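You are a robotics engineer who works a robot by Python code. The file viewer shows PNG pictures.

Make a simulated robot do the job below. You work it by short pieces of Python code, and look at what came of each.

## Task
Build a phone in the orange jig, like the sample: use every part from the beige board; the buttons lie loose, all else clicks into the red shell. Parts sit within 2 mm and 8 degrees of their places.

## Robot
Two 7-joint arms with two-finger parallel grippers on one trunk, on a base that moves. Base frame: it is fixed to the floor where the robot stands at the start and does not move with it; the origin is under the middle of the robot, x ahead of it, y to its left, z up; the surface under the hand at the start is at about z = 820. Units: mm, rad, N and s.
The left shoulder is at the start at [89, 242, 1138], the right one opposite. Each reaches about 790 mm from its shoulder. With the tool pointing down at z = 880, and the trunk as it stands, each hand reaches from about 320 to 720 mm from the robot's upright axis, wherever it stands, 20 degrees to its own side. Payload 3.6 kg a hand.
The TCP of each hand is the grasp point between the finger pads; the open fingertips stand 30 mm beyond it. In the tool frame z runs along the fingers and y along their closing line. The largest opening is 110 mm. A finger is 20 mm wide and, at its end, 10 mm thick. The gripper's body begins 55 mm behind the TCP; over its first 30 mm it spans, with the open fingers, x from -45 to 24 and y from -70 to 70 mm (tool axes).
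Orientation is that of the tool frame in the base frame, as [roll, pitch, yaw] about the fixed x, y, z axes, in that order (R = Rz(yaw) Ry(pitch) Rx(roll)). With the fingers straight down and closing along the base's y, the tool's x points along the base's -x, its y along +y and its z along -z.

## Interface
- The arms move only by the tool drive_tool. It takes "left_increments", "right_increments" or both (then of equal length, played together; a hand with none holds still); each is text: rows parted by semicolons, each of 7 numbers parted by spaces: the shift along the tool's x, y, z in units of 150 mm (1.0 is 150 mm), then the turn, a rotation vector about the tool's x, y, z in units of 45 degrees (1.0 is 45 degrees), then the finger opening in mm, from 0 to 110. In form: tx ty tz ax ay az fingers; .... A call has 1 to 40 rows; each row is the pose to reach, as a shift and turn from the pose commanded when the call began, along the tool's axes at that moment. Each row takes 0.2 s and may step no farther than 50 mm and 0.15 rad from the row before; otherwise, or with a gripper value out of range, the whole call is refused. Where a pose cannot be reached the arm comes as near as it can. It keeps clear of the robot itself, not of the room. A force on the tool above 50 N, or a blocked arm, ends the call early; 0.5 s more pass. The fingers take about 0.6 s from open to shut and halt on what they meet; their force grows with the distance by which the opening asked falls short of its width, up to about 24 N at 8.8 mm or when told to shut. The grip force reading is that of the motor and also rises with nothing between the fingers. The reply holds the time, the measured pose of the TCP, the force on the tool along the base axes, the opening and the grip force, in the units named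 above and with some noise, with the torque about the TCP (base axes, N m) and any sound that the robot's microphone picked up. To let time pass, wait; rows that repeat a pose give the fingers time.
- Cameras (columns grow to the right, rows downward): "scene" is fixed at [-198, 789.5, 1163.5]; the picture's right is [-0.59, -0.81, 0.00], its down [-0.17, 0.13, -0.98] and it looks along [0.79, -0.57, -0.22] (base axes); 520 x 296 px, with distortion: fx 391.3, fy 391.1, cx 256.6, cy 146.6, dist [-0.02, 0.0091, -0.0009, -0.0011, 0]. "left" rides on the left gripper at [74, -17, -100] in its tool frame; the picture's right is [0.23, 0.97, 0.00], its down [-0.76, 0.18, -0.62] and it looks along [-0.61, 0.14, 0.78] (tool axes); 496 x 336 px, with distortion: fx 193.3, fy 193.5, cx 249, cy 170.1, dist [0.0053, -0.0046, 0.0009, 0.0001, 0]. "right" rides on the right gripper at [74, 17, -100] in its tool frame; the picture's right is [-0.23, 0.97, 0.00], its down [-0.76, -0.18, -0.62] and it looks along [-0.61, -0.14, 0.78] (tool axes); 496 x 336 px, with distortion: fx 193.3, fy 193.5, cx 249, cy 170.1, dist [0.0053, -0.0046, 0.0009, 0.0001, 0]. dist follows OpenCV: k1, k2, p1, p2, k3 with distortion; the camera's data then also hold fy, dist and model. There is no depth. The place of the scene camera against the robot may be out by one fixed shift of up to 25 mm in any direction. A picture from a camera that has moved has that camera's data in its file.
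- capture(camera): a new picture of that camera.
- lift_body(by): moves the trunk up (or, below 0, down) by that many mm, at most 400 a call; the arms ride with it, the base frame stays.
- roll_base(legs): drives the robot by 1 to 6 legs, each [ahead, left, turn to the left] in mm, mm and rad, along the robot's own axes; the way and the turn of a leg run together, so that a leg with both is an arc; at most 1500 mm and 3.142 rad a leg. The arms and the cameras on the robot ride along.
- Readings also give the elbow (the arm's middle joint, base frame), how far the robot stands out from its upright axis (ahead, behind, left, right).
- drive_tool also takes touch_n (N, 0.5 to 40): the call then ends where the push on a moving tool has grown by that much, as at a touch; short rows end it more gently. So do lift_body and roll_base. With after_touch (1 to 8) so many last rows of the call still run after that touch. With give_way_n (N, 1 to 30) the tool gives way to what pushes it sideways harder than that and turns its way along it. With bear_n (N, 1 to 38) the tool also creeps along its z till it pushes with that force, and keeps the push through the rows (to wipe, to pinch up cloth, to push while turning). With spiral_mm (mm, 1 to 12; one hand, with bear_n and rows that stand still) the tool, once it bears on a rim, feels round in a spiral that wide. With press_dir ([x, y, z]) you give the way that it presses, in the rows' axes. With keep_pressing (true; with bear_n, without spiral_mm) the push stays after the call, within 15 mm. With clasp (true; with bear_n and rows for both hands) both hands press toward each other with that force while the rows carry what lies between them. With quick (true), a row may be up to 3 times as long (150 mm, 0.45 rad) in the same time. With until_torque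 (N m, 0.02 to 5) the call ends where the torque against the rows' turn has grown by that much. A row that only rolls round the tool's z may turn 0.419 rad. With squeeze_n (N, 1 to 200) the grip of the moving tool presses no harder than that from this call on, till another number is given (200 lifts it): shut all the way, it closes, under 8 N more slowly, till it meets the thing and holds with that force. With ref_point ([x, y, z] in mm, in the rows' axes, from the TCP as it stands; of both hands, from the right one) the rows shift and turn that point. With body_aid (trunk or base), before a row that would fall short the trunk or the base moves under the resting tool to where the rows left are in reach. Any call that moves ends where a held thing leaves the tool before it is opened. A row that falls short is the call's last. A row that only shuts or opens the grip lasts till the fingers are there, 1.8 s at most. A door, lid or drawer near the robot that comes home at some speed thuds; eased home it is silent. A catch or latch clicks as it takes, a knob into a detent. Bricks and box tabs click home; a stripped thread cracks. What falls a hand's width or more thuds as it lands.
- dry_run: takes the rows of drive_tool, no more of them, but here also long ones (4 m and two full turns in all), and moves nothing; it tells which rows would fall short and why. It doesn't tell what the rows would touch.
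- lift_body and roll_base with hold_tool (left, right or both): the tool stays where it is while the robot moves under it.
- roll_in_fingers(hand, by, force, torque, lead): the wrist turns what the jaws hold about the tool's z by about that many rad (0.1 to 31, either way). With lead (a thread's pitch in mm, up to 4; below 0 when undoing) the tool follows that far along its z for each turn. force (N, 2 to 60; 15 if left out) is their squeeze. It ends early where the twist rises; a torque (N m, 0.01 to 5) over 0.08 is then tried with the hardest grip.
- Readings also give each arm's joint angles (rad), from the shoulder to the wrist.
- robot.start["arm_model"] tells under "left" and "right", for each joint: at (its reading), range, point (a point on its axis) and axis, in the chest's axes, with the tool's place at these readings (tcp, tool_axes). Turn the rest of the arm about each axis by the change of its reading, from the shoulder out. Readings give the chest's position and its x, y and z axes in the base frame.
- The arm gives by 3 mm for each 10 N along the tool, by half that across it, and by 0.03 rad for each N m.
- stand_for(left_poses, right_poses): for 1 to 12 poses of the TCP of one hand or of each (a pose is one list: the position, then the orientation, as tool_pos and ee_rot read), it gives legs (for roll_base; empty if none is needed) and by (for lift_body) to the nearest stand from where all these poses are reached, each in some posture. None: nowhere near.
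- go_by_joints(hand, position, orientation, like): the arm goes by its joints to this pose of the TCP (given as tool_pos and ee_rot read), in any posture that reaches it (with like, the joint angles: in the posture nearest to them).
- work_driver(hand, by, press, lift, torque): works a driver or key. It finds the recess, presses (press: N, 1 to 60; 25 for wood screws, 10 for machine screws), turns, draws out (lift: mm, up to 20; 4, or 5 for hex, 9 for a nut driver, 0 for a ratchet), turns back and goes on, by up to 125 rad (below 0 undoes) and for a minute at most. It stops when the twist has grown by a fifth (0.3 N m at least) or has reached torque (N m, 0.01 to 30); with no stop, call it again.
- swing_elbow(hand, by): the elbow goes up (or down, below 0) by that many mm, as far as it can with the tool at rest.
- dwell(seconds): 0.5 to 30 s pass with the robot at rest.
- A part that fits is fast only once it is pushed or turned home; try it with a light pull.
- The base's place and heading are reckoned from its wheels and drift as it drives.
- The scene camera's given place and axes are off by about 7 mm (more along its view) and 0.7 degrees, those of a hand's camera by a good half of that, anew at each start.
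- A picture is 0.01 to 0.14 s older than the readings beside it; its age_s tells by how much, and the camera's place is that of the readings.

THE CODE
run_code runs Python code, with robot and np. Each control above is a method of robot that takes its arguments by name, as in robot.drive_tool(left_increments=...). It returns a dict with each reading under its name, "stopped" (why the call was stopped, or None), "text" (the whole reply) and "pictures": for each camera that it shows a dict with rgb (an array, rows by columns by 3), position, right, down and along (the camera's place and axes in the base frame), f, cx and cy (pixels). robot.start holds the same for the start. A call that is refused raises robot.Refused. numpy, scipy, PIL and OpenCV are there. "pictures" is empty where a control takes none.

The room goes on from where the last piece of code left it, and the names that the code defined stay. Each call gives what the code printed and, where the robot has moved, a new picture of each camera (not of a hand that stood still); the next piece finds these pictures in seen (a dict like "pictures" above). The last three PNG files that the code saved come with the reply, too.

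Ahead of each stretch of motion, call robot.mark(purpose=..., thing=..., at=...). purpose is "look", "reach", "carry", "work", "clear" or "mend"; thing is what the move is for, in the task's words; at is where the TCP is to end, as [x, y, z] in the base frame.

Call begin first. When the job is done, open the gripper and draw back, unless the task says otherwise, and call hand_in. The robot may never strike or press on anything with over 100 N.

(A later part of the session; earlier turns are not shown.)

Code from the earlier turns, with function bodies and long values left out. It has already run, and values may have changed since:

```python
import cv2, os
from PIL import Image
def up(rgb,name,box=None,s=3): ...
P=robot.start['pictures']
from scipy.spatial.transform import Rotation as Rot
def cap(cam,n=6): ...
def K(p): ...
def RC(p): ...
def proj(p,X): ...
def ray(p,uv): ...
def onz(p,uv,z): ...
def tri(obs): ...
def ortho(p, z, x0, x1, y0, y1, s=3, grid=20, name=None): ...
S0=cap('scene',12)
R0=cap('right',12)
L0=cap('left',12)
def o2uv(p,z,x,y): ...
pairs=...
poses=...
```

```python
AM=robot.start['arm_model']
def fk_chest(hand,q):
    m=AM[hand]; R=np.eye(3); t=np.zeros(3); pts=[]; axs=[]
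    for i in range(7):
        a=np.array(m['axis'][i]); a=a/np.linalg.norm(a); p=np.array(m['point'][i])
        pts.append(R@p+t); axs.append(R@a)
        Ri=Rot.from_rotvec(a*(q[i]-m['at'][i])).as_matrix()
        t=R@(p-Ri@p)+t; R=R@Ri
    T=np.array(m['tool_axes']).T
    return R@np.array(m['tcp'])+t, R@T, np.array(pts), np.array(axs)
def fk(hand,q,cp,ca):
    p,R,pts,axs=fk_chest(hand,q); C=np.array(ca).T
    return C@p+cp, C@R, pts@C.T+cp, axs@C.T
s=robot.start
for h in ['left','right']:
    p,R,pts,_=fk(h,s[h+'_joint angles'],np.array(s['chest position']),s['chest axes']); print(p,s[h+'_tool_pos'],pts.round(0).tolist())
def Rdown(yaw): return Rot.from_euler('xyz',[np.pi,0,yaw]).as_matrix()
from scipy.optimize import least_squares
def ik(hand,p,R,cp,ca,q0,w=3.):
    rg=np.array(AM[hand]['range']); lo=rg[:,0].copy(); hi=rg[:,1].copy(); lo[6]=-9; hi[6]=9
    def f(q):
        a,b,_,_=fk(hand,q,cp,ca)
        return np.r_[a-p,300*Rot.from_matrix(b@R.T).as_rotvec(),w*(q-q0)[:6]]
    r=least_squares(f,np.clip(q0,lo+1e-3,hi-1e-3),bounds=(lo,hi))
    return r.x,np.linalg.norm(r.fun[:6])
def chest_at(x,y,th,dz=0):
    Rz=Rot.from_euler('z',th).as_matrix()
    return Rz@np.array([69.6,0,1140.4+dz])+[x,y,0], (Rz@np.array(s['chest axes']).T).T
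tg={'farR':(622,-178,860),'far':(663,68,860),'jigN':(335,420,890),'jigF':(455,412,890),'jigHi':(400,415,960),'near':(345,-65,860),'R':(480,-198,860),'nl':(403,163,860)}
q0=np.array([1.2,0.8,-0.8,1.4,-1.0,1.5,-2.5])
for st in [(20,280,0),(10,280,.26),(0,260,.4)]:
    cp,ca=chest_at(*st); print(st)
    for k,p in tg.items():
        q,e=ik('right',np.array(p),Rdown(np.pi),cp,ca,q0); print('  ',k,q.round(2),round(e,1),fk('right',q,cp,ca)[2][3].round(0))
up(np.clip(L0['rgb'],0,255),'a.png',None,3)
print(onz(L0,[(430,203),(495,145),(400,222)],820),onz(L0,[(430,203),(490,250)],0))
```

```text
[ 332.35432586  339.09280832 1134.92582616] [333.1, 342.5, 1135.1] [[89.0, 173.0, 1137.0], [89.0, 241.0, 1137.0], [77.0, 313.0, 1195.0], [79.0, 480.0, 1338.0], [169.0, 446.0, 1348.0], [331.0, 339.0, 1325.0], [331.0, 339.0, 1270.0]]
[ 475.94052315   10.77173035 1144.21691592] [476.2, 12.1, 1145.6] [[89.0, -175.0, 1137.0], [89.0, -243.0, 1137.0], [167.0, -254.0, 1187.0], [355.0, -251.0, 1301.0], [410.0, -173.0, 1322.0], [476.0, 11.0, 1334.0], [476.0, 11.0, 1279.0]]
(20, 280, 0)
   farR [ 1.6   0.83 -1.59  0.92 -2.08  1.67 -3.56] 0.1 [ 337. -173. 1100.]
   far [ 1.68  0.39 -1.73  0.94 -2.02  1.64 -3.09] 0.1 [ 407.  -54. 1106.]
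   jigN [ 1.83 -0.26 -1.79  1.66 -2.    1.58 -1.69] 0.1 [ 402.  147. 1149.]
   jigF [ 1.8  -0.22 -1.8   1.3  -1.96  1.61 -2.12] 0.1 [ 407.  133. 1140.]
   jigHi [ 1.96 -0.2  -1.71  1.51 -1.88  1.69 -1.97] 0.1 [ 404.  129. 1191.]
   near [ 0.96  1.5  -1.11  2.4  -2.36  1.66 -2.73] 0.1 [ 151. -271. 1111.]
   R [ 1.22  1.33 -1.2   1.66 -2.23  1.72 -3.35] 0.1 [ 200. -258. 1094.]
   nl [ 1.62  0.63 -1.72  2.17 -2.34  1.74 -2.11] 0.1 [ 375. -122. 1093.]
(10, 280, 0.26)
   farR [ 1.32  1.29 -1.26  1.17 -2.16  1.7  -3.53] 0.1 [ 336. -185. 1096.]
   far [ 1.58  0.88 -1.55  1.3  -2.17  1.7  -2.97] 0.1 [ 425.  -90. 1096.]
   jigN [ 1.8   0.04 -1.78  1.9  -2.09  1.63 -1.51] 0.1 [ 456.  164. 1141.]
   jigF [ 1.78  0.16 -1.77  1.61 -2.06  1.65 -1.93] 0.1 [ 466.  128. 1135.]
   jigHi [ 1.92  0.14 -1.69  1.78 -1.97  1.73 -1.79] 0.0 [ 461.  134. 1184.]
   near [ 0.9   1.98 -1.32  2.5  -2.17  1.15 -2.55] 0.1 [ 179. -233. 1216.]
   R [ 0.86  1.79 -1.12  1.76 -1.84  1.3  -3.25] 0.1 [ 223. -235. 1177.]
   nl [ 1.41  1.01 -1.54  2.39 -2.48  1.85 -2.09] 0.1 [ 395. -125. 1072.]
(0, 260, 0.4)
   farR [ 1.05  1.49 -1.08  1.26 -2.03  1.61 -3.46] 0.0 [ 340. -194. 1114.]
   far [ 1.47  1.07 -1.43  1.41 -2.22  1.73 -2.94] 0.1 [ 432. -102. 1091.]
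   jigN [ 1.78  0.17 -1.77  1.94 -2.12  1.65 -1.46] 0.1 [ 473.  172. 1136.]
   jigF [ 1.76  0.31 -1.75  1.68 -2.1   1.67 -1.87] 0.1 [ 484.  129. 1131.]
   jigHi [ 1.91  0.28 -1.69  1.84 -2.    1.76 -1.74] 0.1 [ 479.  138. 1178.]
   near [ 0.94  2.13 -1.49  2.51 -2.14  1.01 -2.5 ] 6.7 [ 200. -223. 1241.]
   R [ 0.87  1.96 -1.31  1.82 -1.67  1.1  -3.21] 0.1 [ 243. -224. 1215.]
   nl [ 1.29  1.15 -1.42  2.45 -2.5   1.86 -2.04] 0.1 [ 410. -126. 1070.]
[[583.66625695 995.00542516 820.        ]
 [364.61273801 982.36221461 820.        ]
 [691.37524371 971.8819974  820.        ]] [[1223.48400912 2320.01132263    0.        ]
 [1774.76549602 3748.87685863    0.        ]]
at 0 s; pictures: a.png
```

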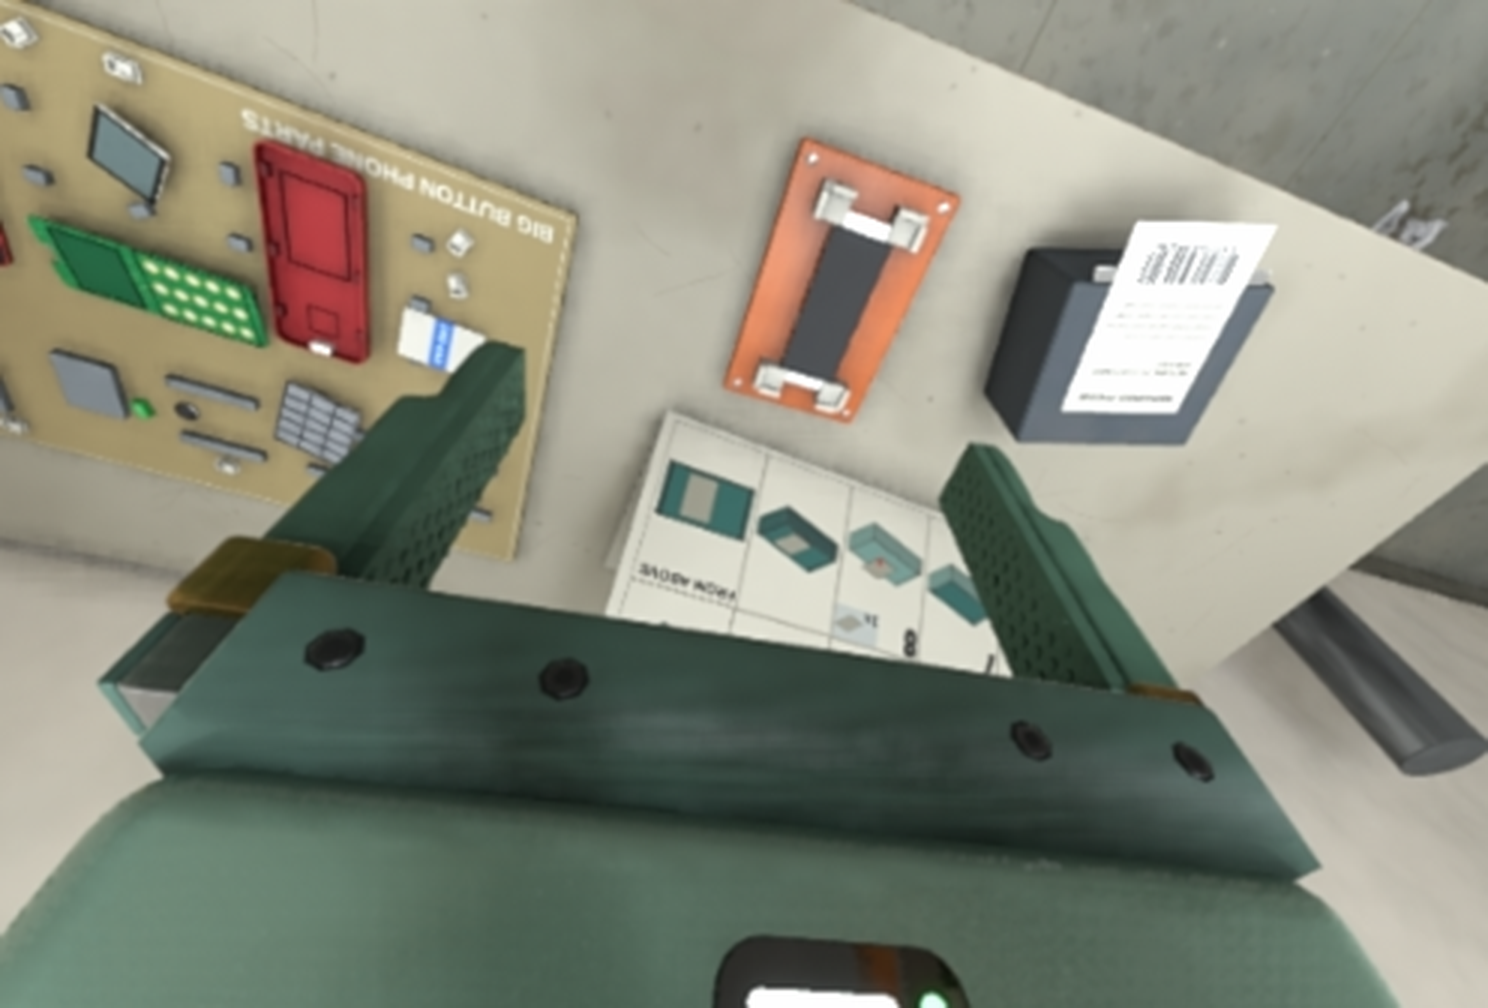

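```python
robot.mark(purpose="reach",thing="parts on the beige board and the orange jig",at=[476,12,1145])
r=robot.roll_base(legs=[[20,290,0.12]],hold_tool='right')
print(r['text'])
```

```text
time_s: 5.7
left_tool_pos: [297.7, 629.9, 1135.1]
left_ee_rot: [-3.14, 0.006, -3.028]
left_force: [0.5, -0.1, -0.2]
left_moment: [-0.03, 0.0, 0.02]
left_opening: 110.1
left_grasp_force: 0.0
left_joint angles: [0.384, 2.251, 0.166, 2.21, 2.861, -1.744, 1.124]
left_elbow: [29.0, 744.3, 1336.3]
right_tool_pos: [474.8, 13.3, 1142.9]
right_ee_rot: [3.141, -0.004, -3.137]
right_force: [0.2, 0.1, -0.4]
right_moment: [-0.01, 0.01, -0.02]
right_opening: 110.1
right_grasp_force: 0.1
right_joint angles: [2.557, 0.969, -1.944, 1.848, -1.829, 2.164, -2.955]
right_elbow: [292.7, -199.7, 1273.7]
trunk travel left (down, up): [-254.0, 509.0]
robot x, y, heading: [4.3, 257.8, 0.106]
stands out: [497.0, 280.0, 561.0, 557.0]
chest position: [73.2, 263.3, 1141.4]
chest axes: [[0.9757, 0.1052, -0.192], [-0.1072, 0.9942, -0.0004], [0.1909, 0.021, 0.9814]]
cut short: leg 1
at 6 s; pictures: scene, left
```

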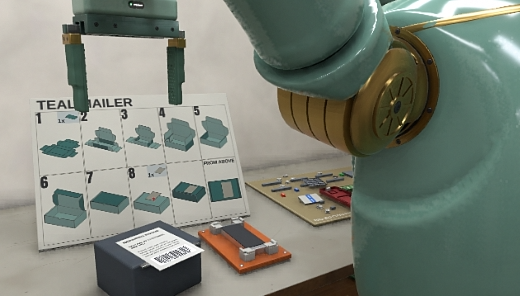

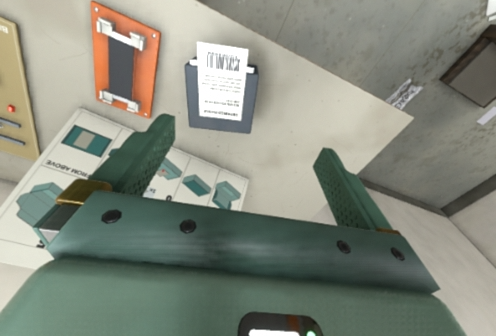

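```python
ST=r
cp,ca=np.array(r['chest position']),r['chest axes']
L1=cap('left',10); S1=cap('scene',10); R1=cap('right',10)
print(R1['r'].keys())
q0=np.array([1.6,0.9,-1.5,1.6,1.1,-1.7,0.3])
for k,p in list(tg.items())+[('look',(470,-60,1050)),('near2',(345,-65,940))]:
    q,e=ik('right',np.array(p),Rdown(np.pi),cp,ca,q0); print('  ',k,q.round(2),round(e,1),fk('right',q,cp,ca)[2][3].round(0))
# sample position
print(tri([(S0,(397,135)),(R0,(110,162))]), tri([(S0,(420,166)),(R0,(104,100))]))
up(np.clip(S1['rgb'],0,255),'a.png',(190,200,310,285),11)
ortho(L1,845,280,500,340,490,6,name='b.png')
ortho(L0,845,280,500,340,490,6,name='c.png')
```

```text
dict_keys(['stopped', 'text', 'taken'])
   farR [ 1.44  0.97 -1.31  1.04  1.97 -1.78  0.71] 0.1 [ 335. -195. 1082.]
   far [ 1.49  0.5  -1.32  1.01  1.9  -1.87  1.19] 0.1 [ 408.  -69. 1066.]
   jigN [ 1.59 -0.17 -1.61  1.63  2.02 -1.91  2.53] 0.1 [ 405.  139. 1086.]
   jigF [ 1.55 -0.13 -1.5   1.28  1.98 -1.96  2.15] 0.1 [ 408.  126. 1076.]
   jigHi [ 1.76 -0.13 -1.52  1.49  2.21 -1.98  2.37] 0.1 [ 415.  126. 1137.]
   near [ 1.45  1.59 -1.65  2.45  1.74 -1.58  1.47] 0.1 [ 173. -284. 1129.]
   R [ 1.5   1.47 -1.56  1.73  1.97 -1.58  0.85] 0.0 [ 210. -274. 1122.]
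   nl [ 1.58  0.69 -1.68  2.19  1.87 -1.77  2.17] 0.0 [ 389. -124. 1087.]
   look [ 2.05  1.27 -1.56  1.99  2.57 -2.25  1.65] 0.1 [ 263. -251. 1172.]
   near2 [ 1.6   1.64 -1.45  2.51  2.14 -1.86  1.56] 0.1 [ 158. -286. 1140.]
(array([ 558.25270636, -312.97628857,  922.00049062]), [array([-3.94,  0.48]), array([-6.85, -2.46])]) (array([ 459.51231979, -304.25759401,  838.82281057]), [array([-3.52,  0.77]), array([-6.04, -2.66])])
at 6 s; pictures: a.png, b.png, c.png
```

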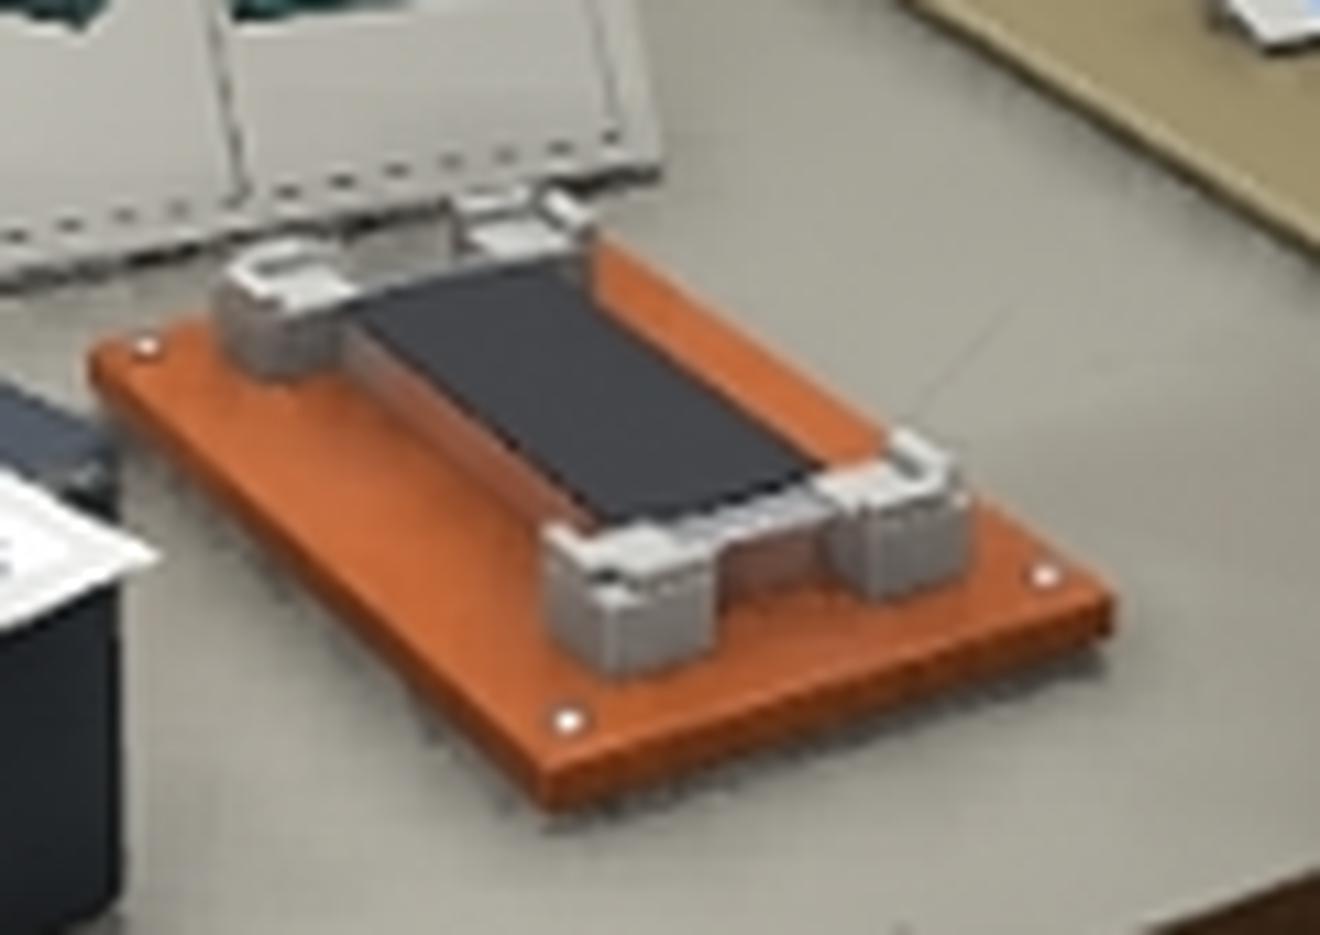

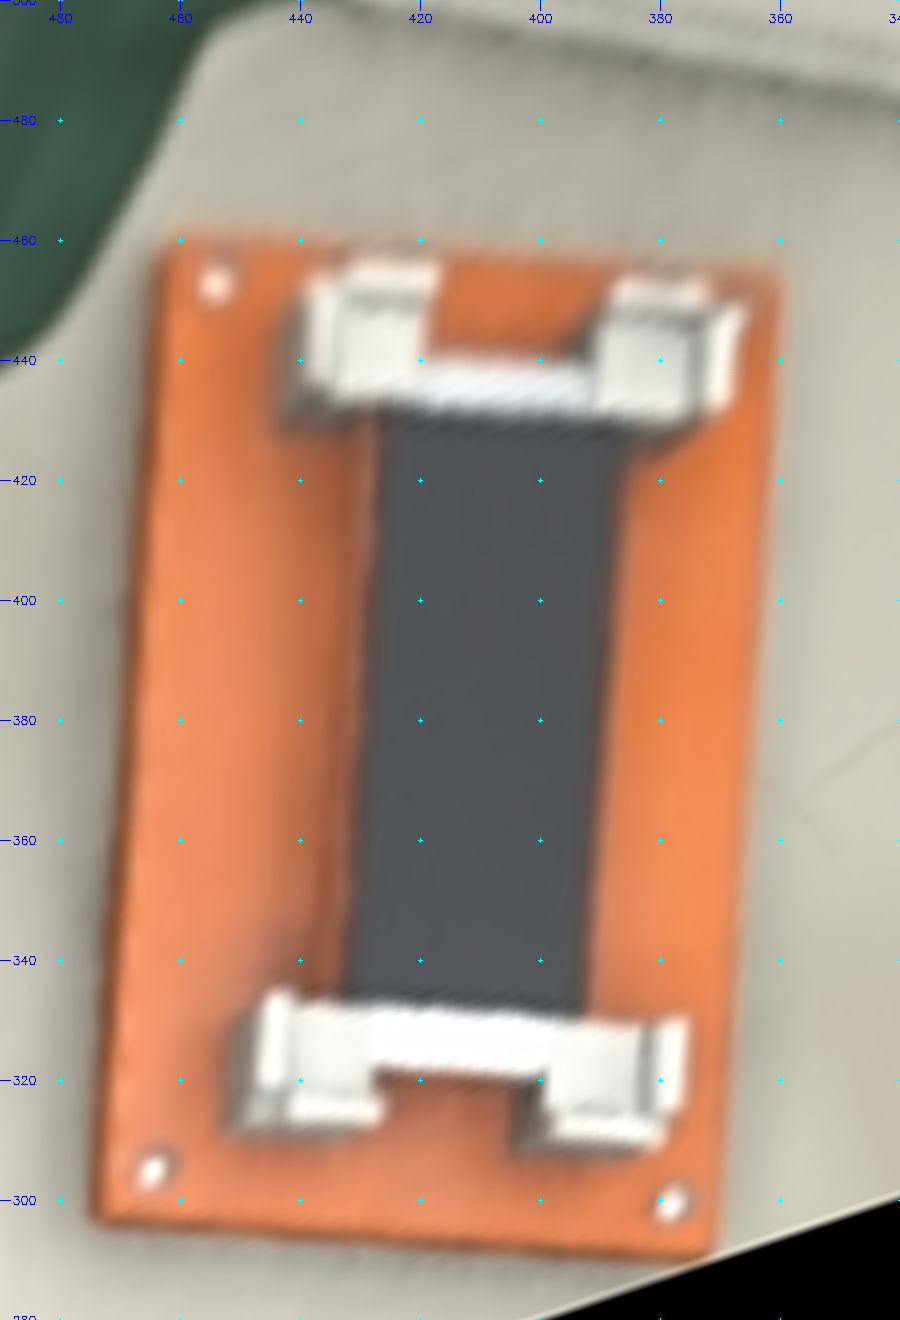

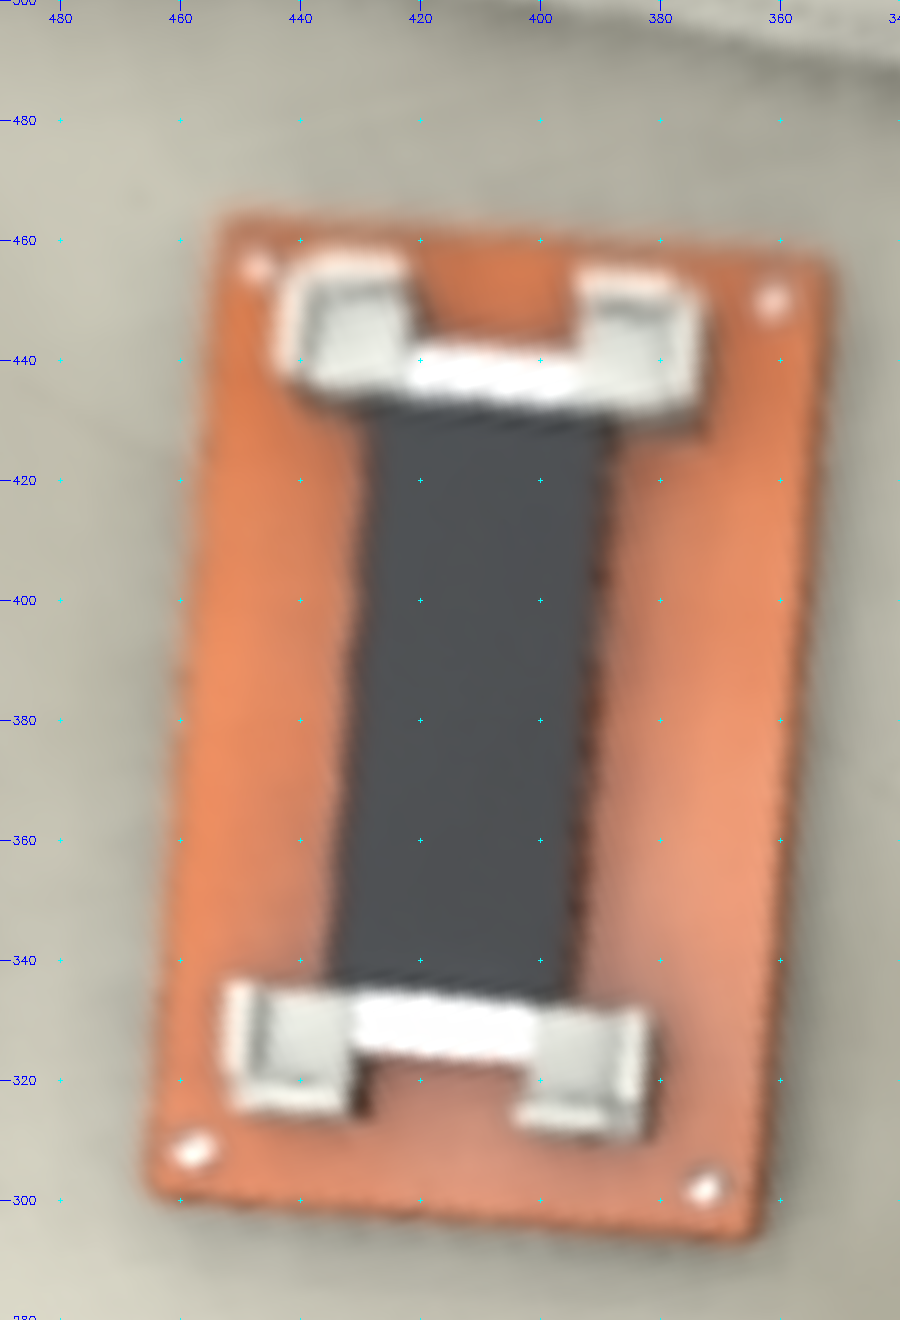

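```python
from scipy.spatial.transform import Slerp
from scipy.interpolate import BSpline
def Rof(e): return Rot.from_euler('xyz',e).as_matrix()
def Rphi(phi): return Rdown(np.pi+phi)
def phi_of(R): return np.arctan2(-R[1,0],-R[0,0])
CMD={h:dict(p=np.array(ST[h+'_tool_pos']),R=Rof(ST[h+'_ee_rot']),g=110.) for h in ['left','right']}
CMD['right']['phi']=phi_of(CMD['right']['R'])
LAST=ST; LOG=[]
def rows_text(h,poses):
    c=CMD[h]; out=[]
    for p,R,g in poses:
        t=c['R'].T@(np.array(p)-c['p'])/150; a=Rot.from_matrix(c['R'].T@R).as_rotvec()/(np.pi/4)
        out.append(' '.join('%.6f'%v for v in np.r_[t,a])+' %.2f'%g)
    return '; '.join(out)
def brief(r,h='right'):
    R=Rof(r[h+'_ee_rot'])
    print('t=%.1f'%r['time_s'],'pos',r[h+'_tool_pos'],'phi %.1f'%np.degrees(phi_of(R)),'zaxis',R[:2,2].round(4),'F',r[h+'_force'],'M',r[h+'_moment'],'open',r[h+'_opening'],'grip',r[h+'_grasp_force'],'q',np.round(r[h+'_joint angles'],2).tolist(),'stopped',r['stopped'])
    extra=[l for l in r['text'].split('\n') if not any(l.startswith(k) for k in ['time_s','left_','right_','trunk travel','robot x','stands out','chest '])]
    extra+=[l for l in r['text'].split('\n') if 'mean' in l and l.startswith(h)]
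    if extra: print('   ',extra)
def send(poses,h='right',quiet=False,**kw):
    global LAST
    r=robot.drive_tool(**{h+'_increments':rows_text(h,poses)},**kw)
    LAST=r; c=CMD[h]
    if r['stopped'] or any(k in kw for k in ['bear_n','give_way_n']):
        c['p']=np.array(r[h+'_tool_pos'])
        if r['stopped']: pass
        c['R']=poses[-1][1]; c['g']=poses[-1][2]
    else:
        c['p']=np.array(poses[-1][0],float); c['R']=poses[-1][1]; c['g']=poses[-1][2]
    if 'phi' in c:
        f=phi_of(c['R']); ref=c.get('phi_t',c['phi']); c['phi']=f+2*np.pi*np.round((ref-f)/(2*np.pi))
    LOG.append(({k:v for k,v in r.items() if k!='pictures'},c['p'].copy(),c['R'].copy()))
    if not quiet: brief(r,h)
    return r
def path(pts,phi=None,g=None,vmax=45.,wmax=0.14,turn=(0,1),gspan=(0,1),tilt=None,h='right',rad=40,nmin=2):
    """smooth path through corner points (rounded), with turn to phi and opening to g on the way"""
    c=CMD[h]; P=[c['p']]+[np.array(p,float) for p in pts]
    D=[P[0]]
    for i in range(1,len(P)-1):
        a,b,d=P[i-1],P[i],P[i+1]; la=np.linalg.norm(b-a); lb=np.linalg.norm(d-b)
        ra=min(rad,la*(0.5 if i>1 else 0.7)); rb=min(rad,lb*(0.5 if i<len(P)-2 else 0.7))
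        A=b+(a-b)/la*ra; B=b+(d-b)/lb*rb
        for t in np.linspace(0,1,12): D.append((1-t)**2*A+2*t*(1-t)*b+t*t*B)
    D.append(P[-1]); D=np.array(D); S=np.r_[0,np.cumsum(np.linalg.norm(np.diff(D,axis=0),axis=1)+1e-9)]
    f0=c['phi']; f1=f0 if phi is None else phi; g0=c['g']; g1=g0 if g is None else g
    T0=Rot.from_matrix(c['R']@Rphi(f0).T).as_rotvec(); T0l=Rphi(f0).T@T0
    T1l=np.zeros(3) if tilt is None else Rphi(f1).T@np.array(tilt,float)
    u=np.linspace(0,1,600); pos=np.stack([np.interp(u*S[-1],S,D[:,k]) for k in range(3)],1)
    w=np.clip((u-turn[0])/(turn[1]-turn[0]),0,1); ang=np.hypot(f1-f0,np.linalg.norm(T1l-T0l))
    cost=np.r_[0,np.cumsum(np.maximum(np.diff(u)*S[-1]/vmax,np.diff(w)*ang/wmax)+1e-9)]
    n=max(nmin,int(np.ceil(cost[-1]))+ (2 if cost[-1]>2 else 1))
    sp=np.minimum(1,np.minimum((np.arange(n)+1)/2.,(n-np.arange(n))/2.5)); 
    while cost[-1]/sp.sum()>1: n+=1; sp=np.minimum(1,np.minimum((np.arange(n)+1)/2.,(n-np.arange(n))/2.5))
    ts=np.cumsum(sp)/sp.sum()*cost[-1]; out=[]
    for t in ts:
        uu=np.interp(t,cost,u); ww=np.clip((uu-turn[0])/(turn[1]-turn[0]),0,1); gg=np.clip((uu-gspan[0])/(gspan[1]-gspan[0]),0,1)
        p=np.array([np.interp(uu*S[-1],S,D[:,k]) for k in range(3)])
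        out.append((p,Rphi(f0+(f1-f0)*ww)@Rot.from_rotvec(T0l+(T1l-T0l)*ww).as_matrix(),g0+(g1-g0)*gg))
    c['phi_t']=f1
    return out
def dry(poses,h='right'): return robot.dry_run(**{h+'_increments':rows_text(h,poses)})['text']
V={}
def look(name,cam='right',n=10):
    v=cap(cam,n); v['rd']={k:x for k,x in LAST.items() if k!='pictures'}; v['cmd']=(CMD[cam]['p'].copy(),CMD[cam]['R'].copy()) if cam in CMD else None
    V[name]=v; return v
R1['rd']={k:x for k,x in ST.items() if k!='pictures'}; V['r1']=R1
ps=path([(470,10,1000)],phi=-0.6,g=90)
print(len(ps),dry(ps))
robot.mark(purpose="reach",thing="red shell",at=[470,10,1000])
r=send(ps); v=look('a1')
up(np.clip(v['rgb'],0,255),'a.png',(0,0,496,230),3.1)
```

```text
7 every row is in reach
t=7.5 pos [469.6, 9.3, 1000.7] phi -34.6 zaxis [-0.0007  0.0024] F [-0.6, -0.7, -0.5] M [0.02, -0.03, -0.02] open 90.0 grip 0.1 q [2.21, 1.1, -1.92, 2.07, -1.96, 1.84, -2.09] stopped None
    ["right joints allow a turn about the tool's z of: [5.236, -0.873]"]
at 7 s; pictures: scene, right, a.png
```

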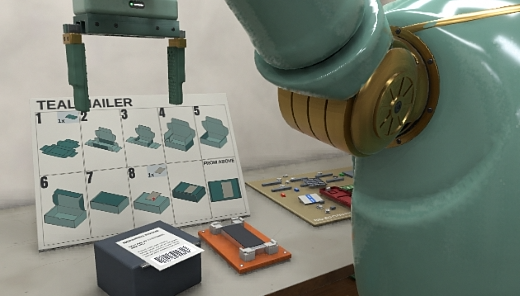

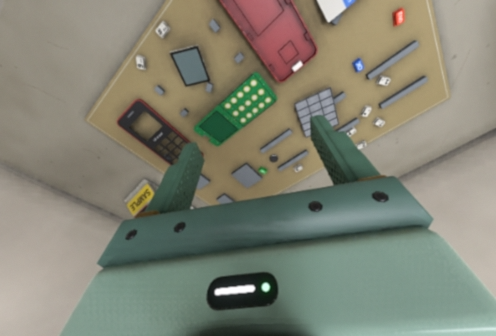

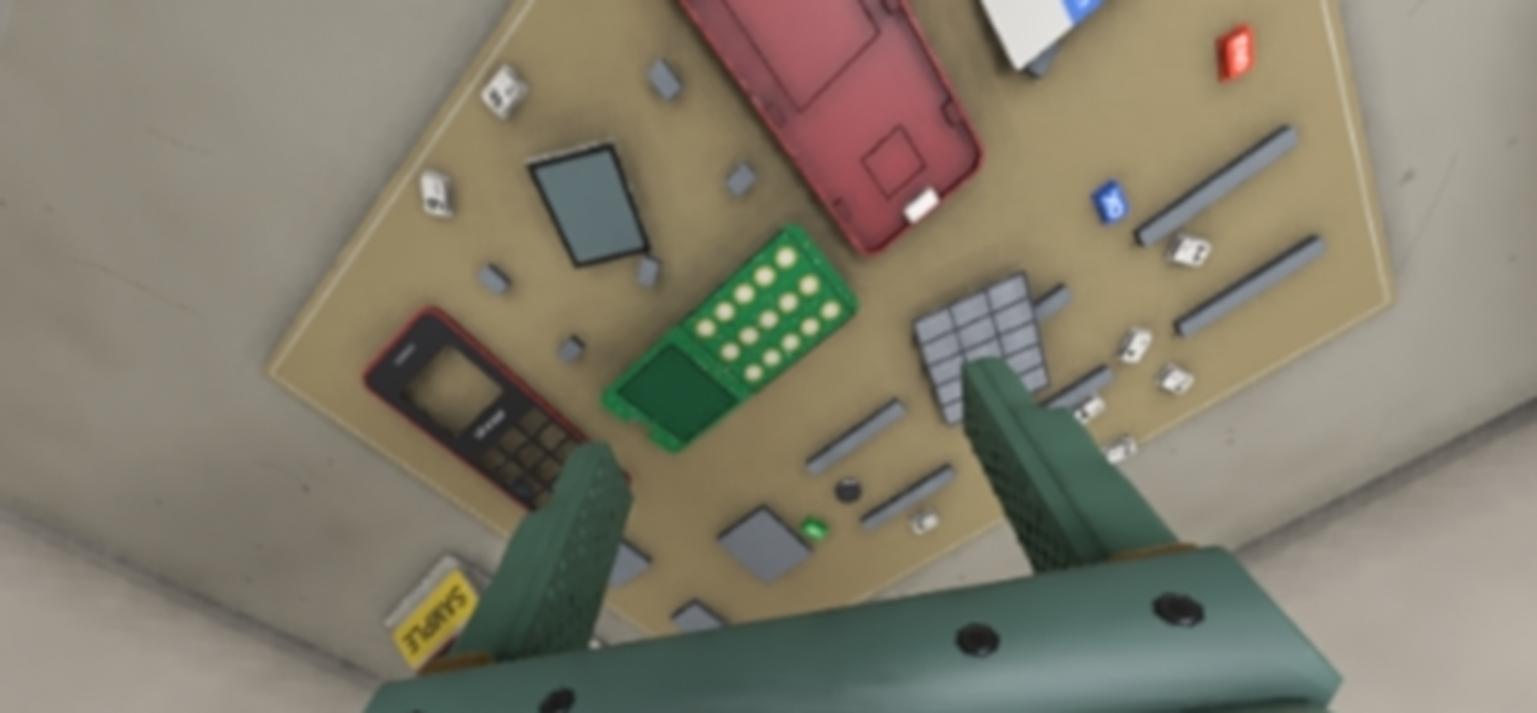

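```python
def sharpen(v,sig=1.0,lam=0.004):
    im=v['rgb'].astype(np.float32); pad=16; im=cv2.copyMakeBorder(im,pad,pad,pad,pad,cv2.BORDER_REFLECT)
    H,W=im.shape[:2]; fy=np.fft.fftfreq(H)[:,None]; fx=np.fft.rfftfreq(W)[None]
    G=np.exp(-2*np.pi**2*sig**2*(fx**2+fy**2)); F=G*(1+lam)/(G*G+lam)
    o=np.stack([np.fft.irfft2(np.fft.rfft2(im[...,k])*F,(H,W)) for k in range(3)],-1)[pad:-pad,pad:-pad]
    q=dict(v); q['rgb']=np.clip(o,0,255).astype(np.float32); return q
v=look('a1',n=30)
ortho(sharpen(v,0.8,0.01),836,320,520,-130,130,5.5,name='a.png')
ortho(sharpen(v,0.8,0.01),836,510,690,-110,200,5,name='b.png')
up(sharpen(v,0.8,0.01)['rgb'],'c.png',(130,0,340,150),7)
```

```text
at 7 s; pictures: a.png, b.png, c.png
```

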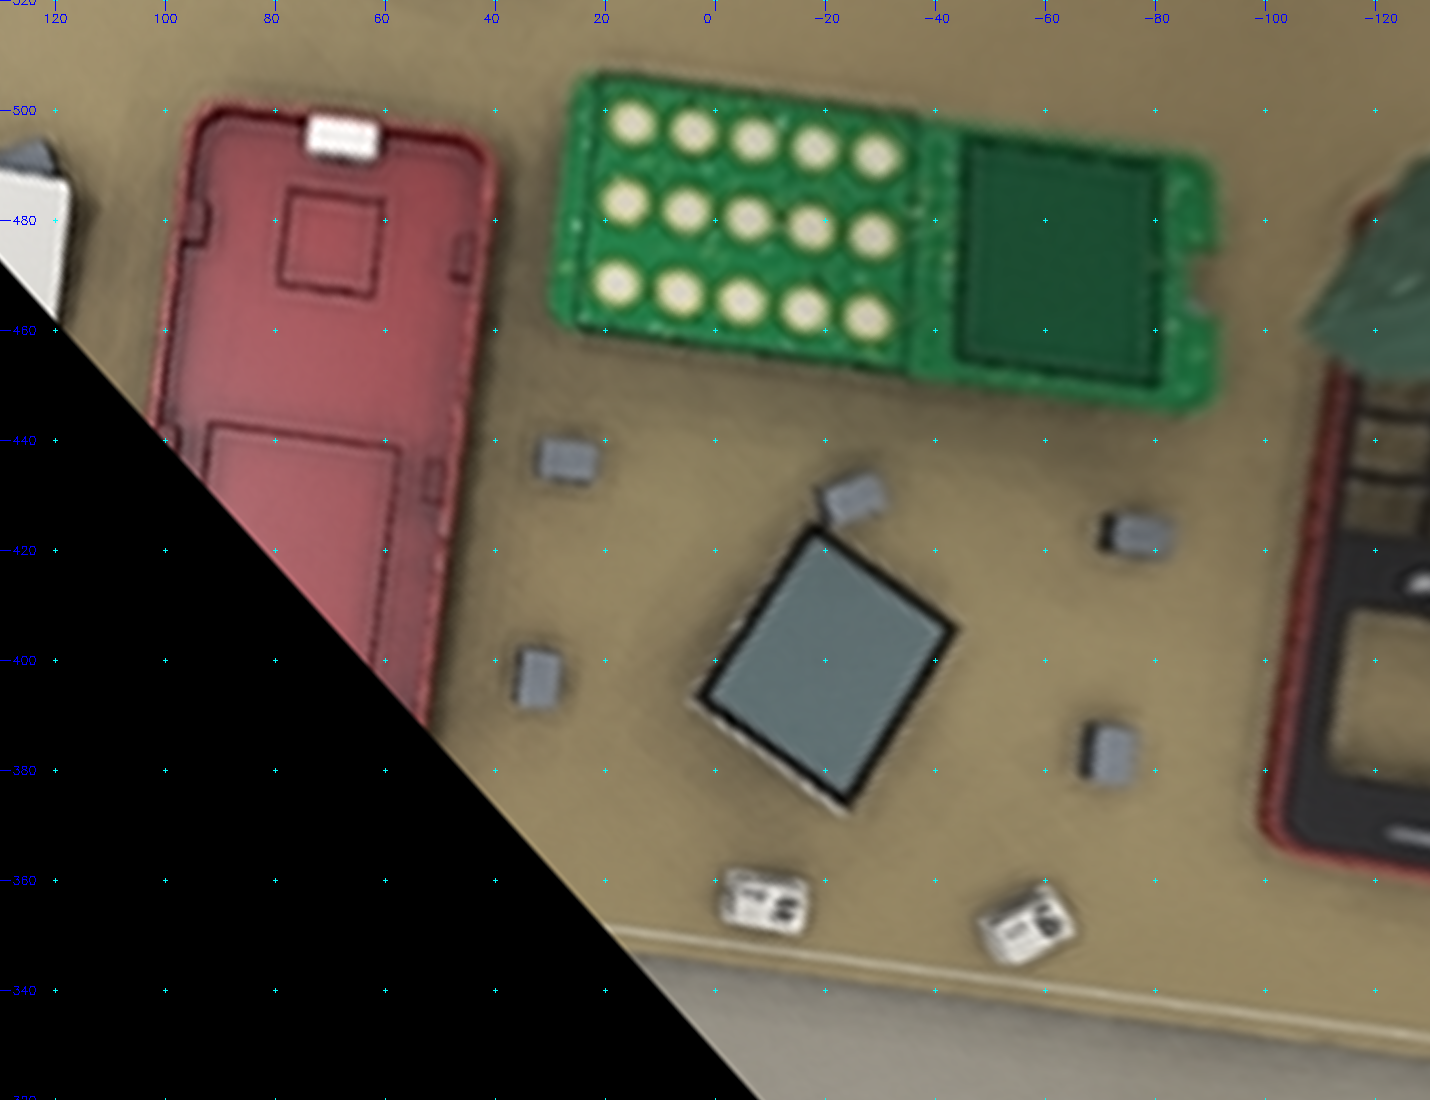

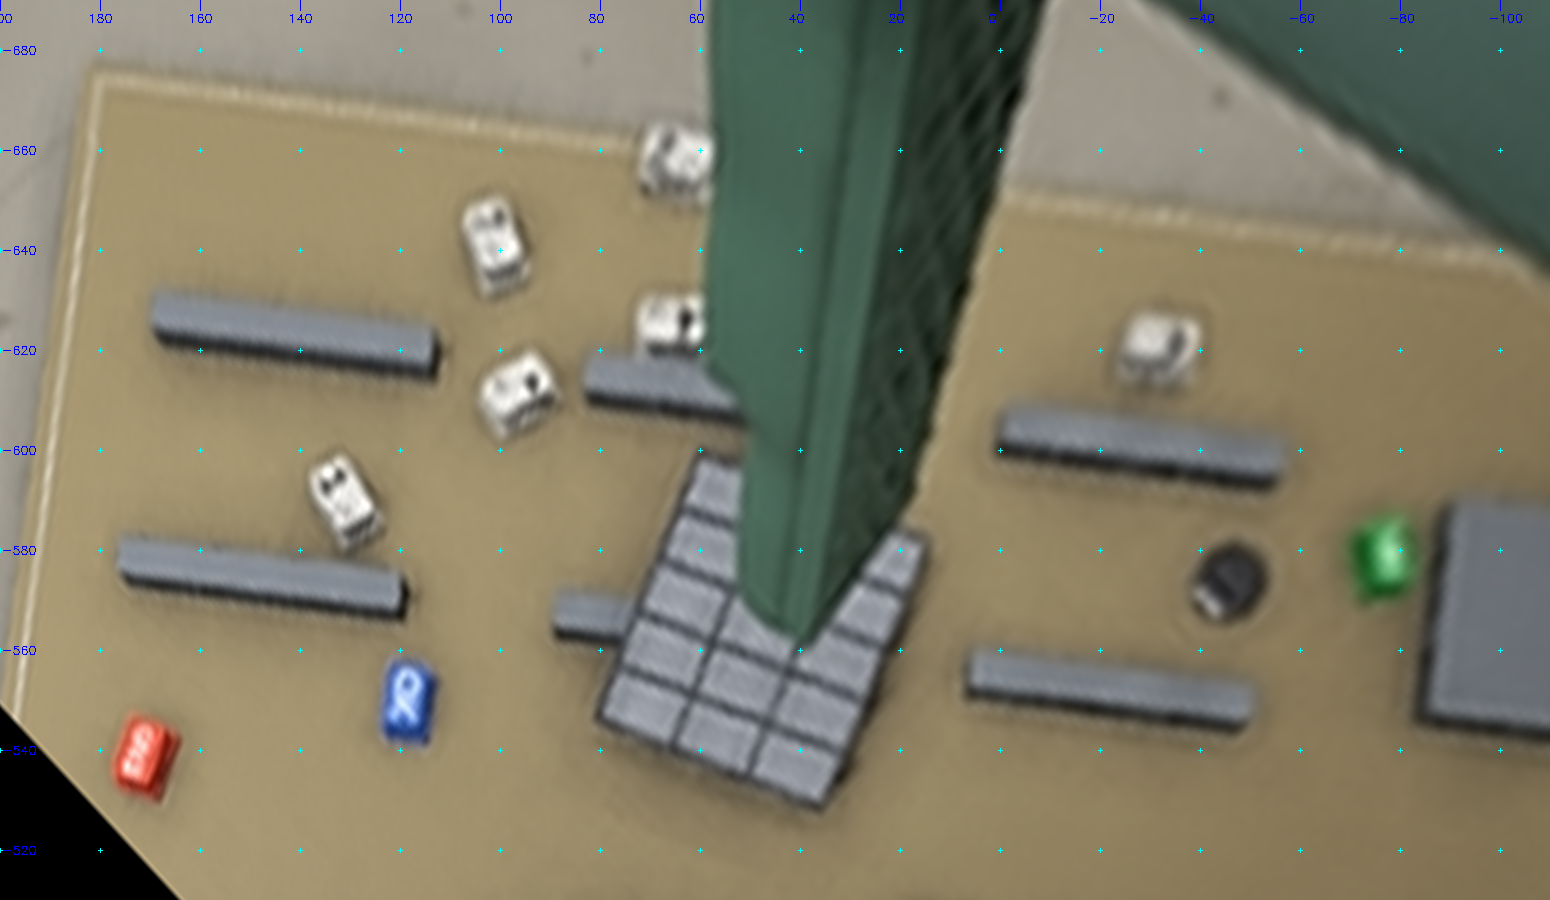

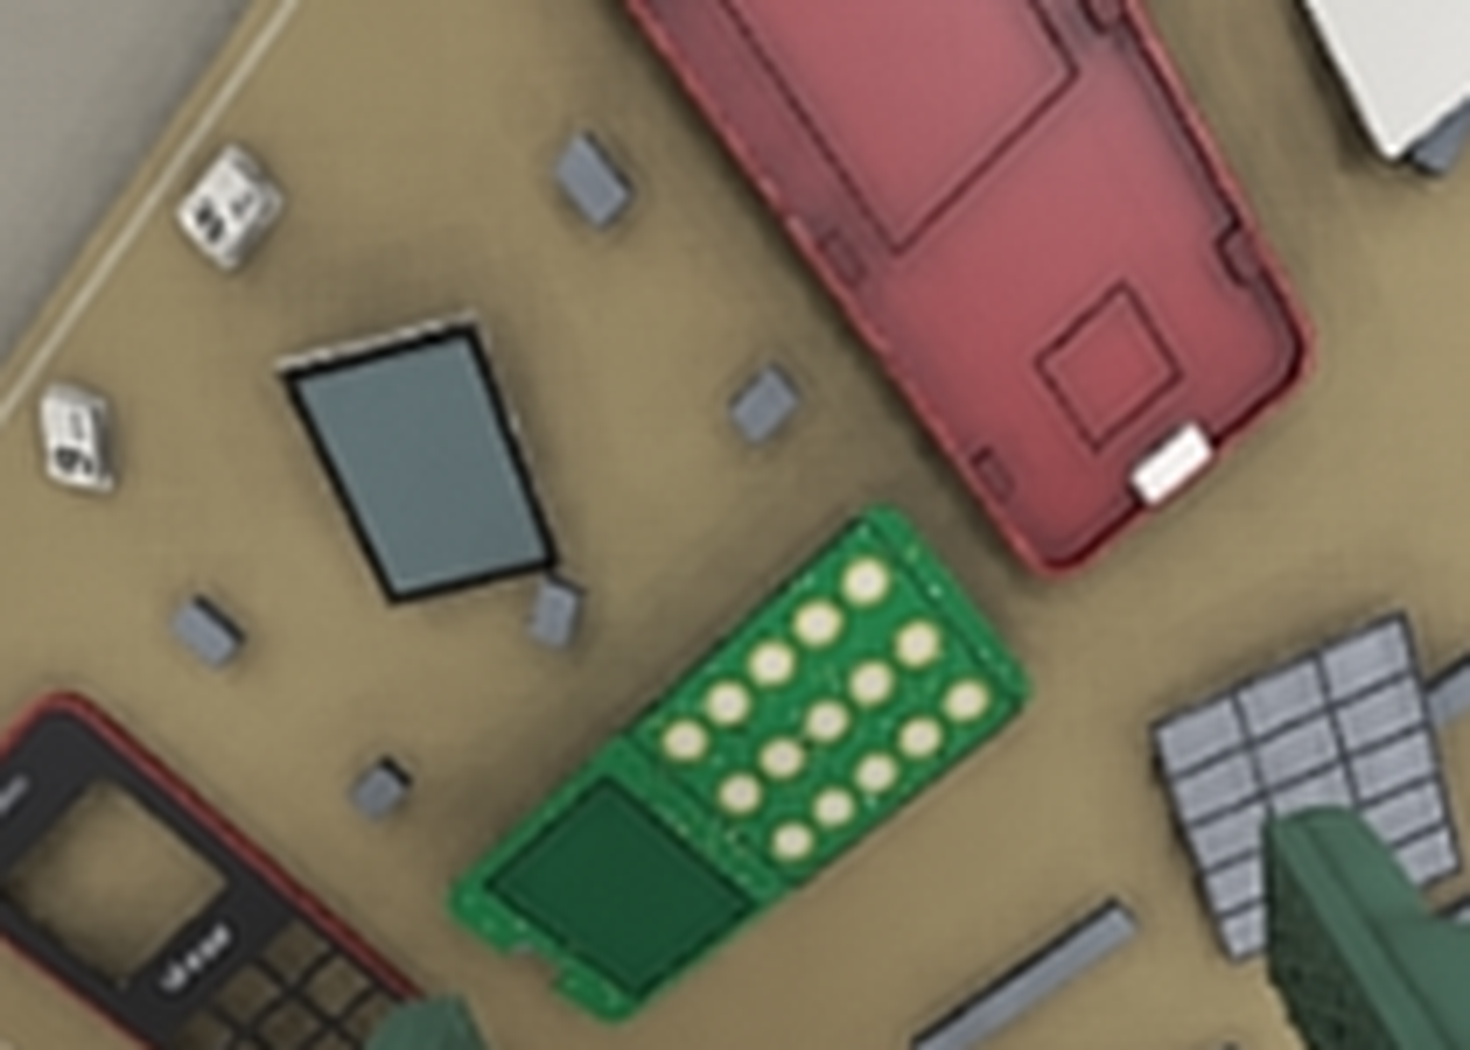

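```python
print(LAST['left_tool_pos'],LAST['left_ee_rot'],ST['left_tool_pos'],ST['left_ee_rot'],LAST['chest position'],ST['chest position'])
ps=path([(425,72,925)],phi=-0.115,g=76)
robot.mark(purpose="reach",thing="red shell",at=[425,72,925])
r=send(ps); v=look('a2',n=30); w=sharpen(v,0.8,0.01)
up(w['rgb'],'a.png',(0,0,496,230),3.1)
ortho(w,838,350,520,10,200,6.5,name='b.png')
def tool_from_cam(v):
    return v['position'],RC(v)
for k in ['r1','a1','a2']:
    v=V[k]; R=Rof(v['rd']['right_ee_rot']); print(k,R.T@(v['position']-v['rd']['right_tool_pos']),(RC(v)@R).round(4).tolist())
```

```text
[297.7, 629.2, 1135.7] [-3.14, 0.006, -3.028] [297.7, 629.9, 1135.1] [-3.14, 0.006, -3.028] [72.6, 262.4, 1141.6] [73.2, 263.3, 1141.4]
t=9.1 pos [427.0, 72.8, 926.0] phi -6.8 zaxis [ 0.0017 -0.0028] F [0.5, -0.9, 0.4] M [-0.03, -0.03, 0.03] open 75.5 grip 0.1 q [2.02, 0.96, -1.96, 2.24, -2.04, 1.6, -2.14] stopped None
    ["right joints allow a turn about the tool's z of: [5.76, -0.873]"]
r1 [ 72.21979126  17.38900439 -99.50162952] [[-0.2285, 0.9736, -0.0], [-0.7604, -0.1784, -0.6245], [-0.608, -0.1427, 0.781]]
a1 [ 72.36607323  16.29794274 -99.52963633] [[-0.2285, 0.9735, 0.0002], [-0.7602, -0.1783, -0.6247], [-0.6081, -0.1429, 0.7809]]
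a2 [ 73.94722045  17.69705411 -98.99430723] [[-0.227, 0.9739, 0.0009], [-0.7618, -0.177, -0.6232], [-0.6067, -0.1421, 0.7821]]
at 9 s; pictures: scene, right, a.png, b.png
```

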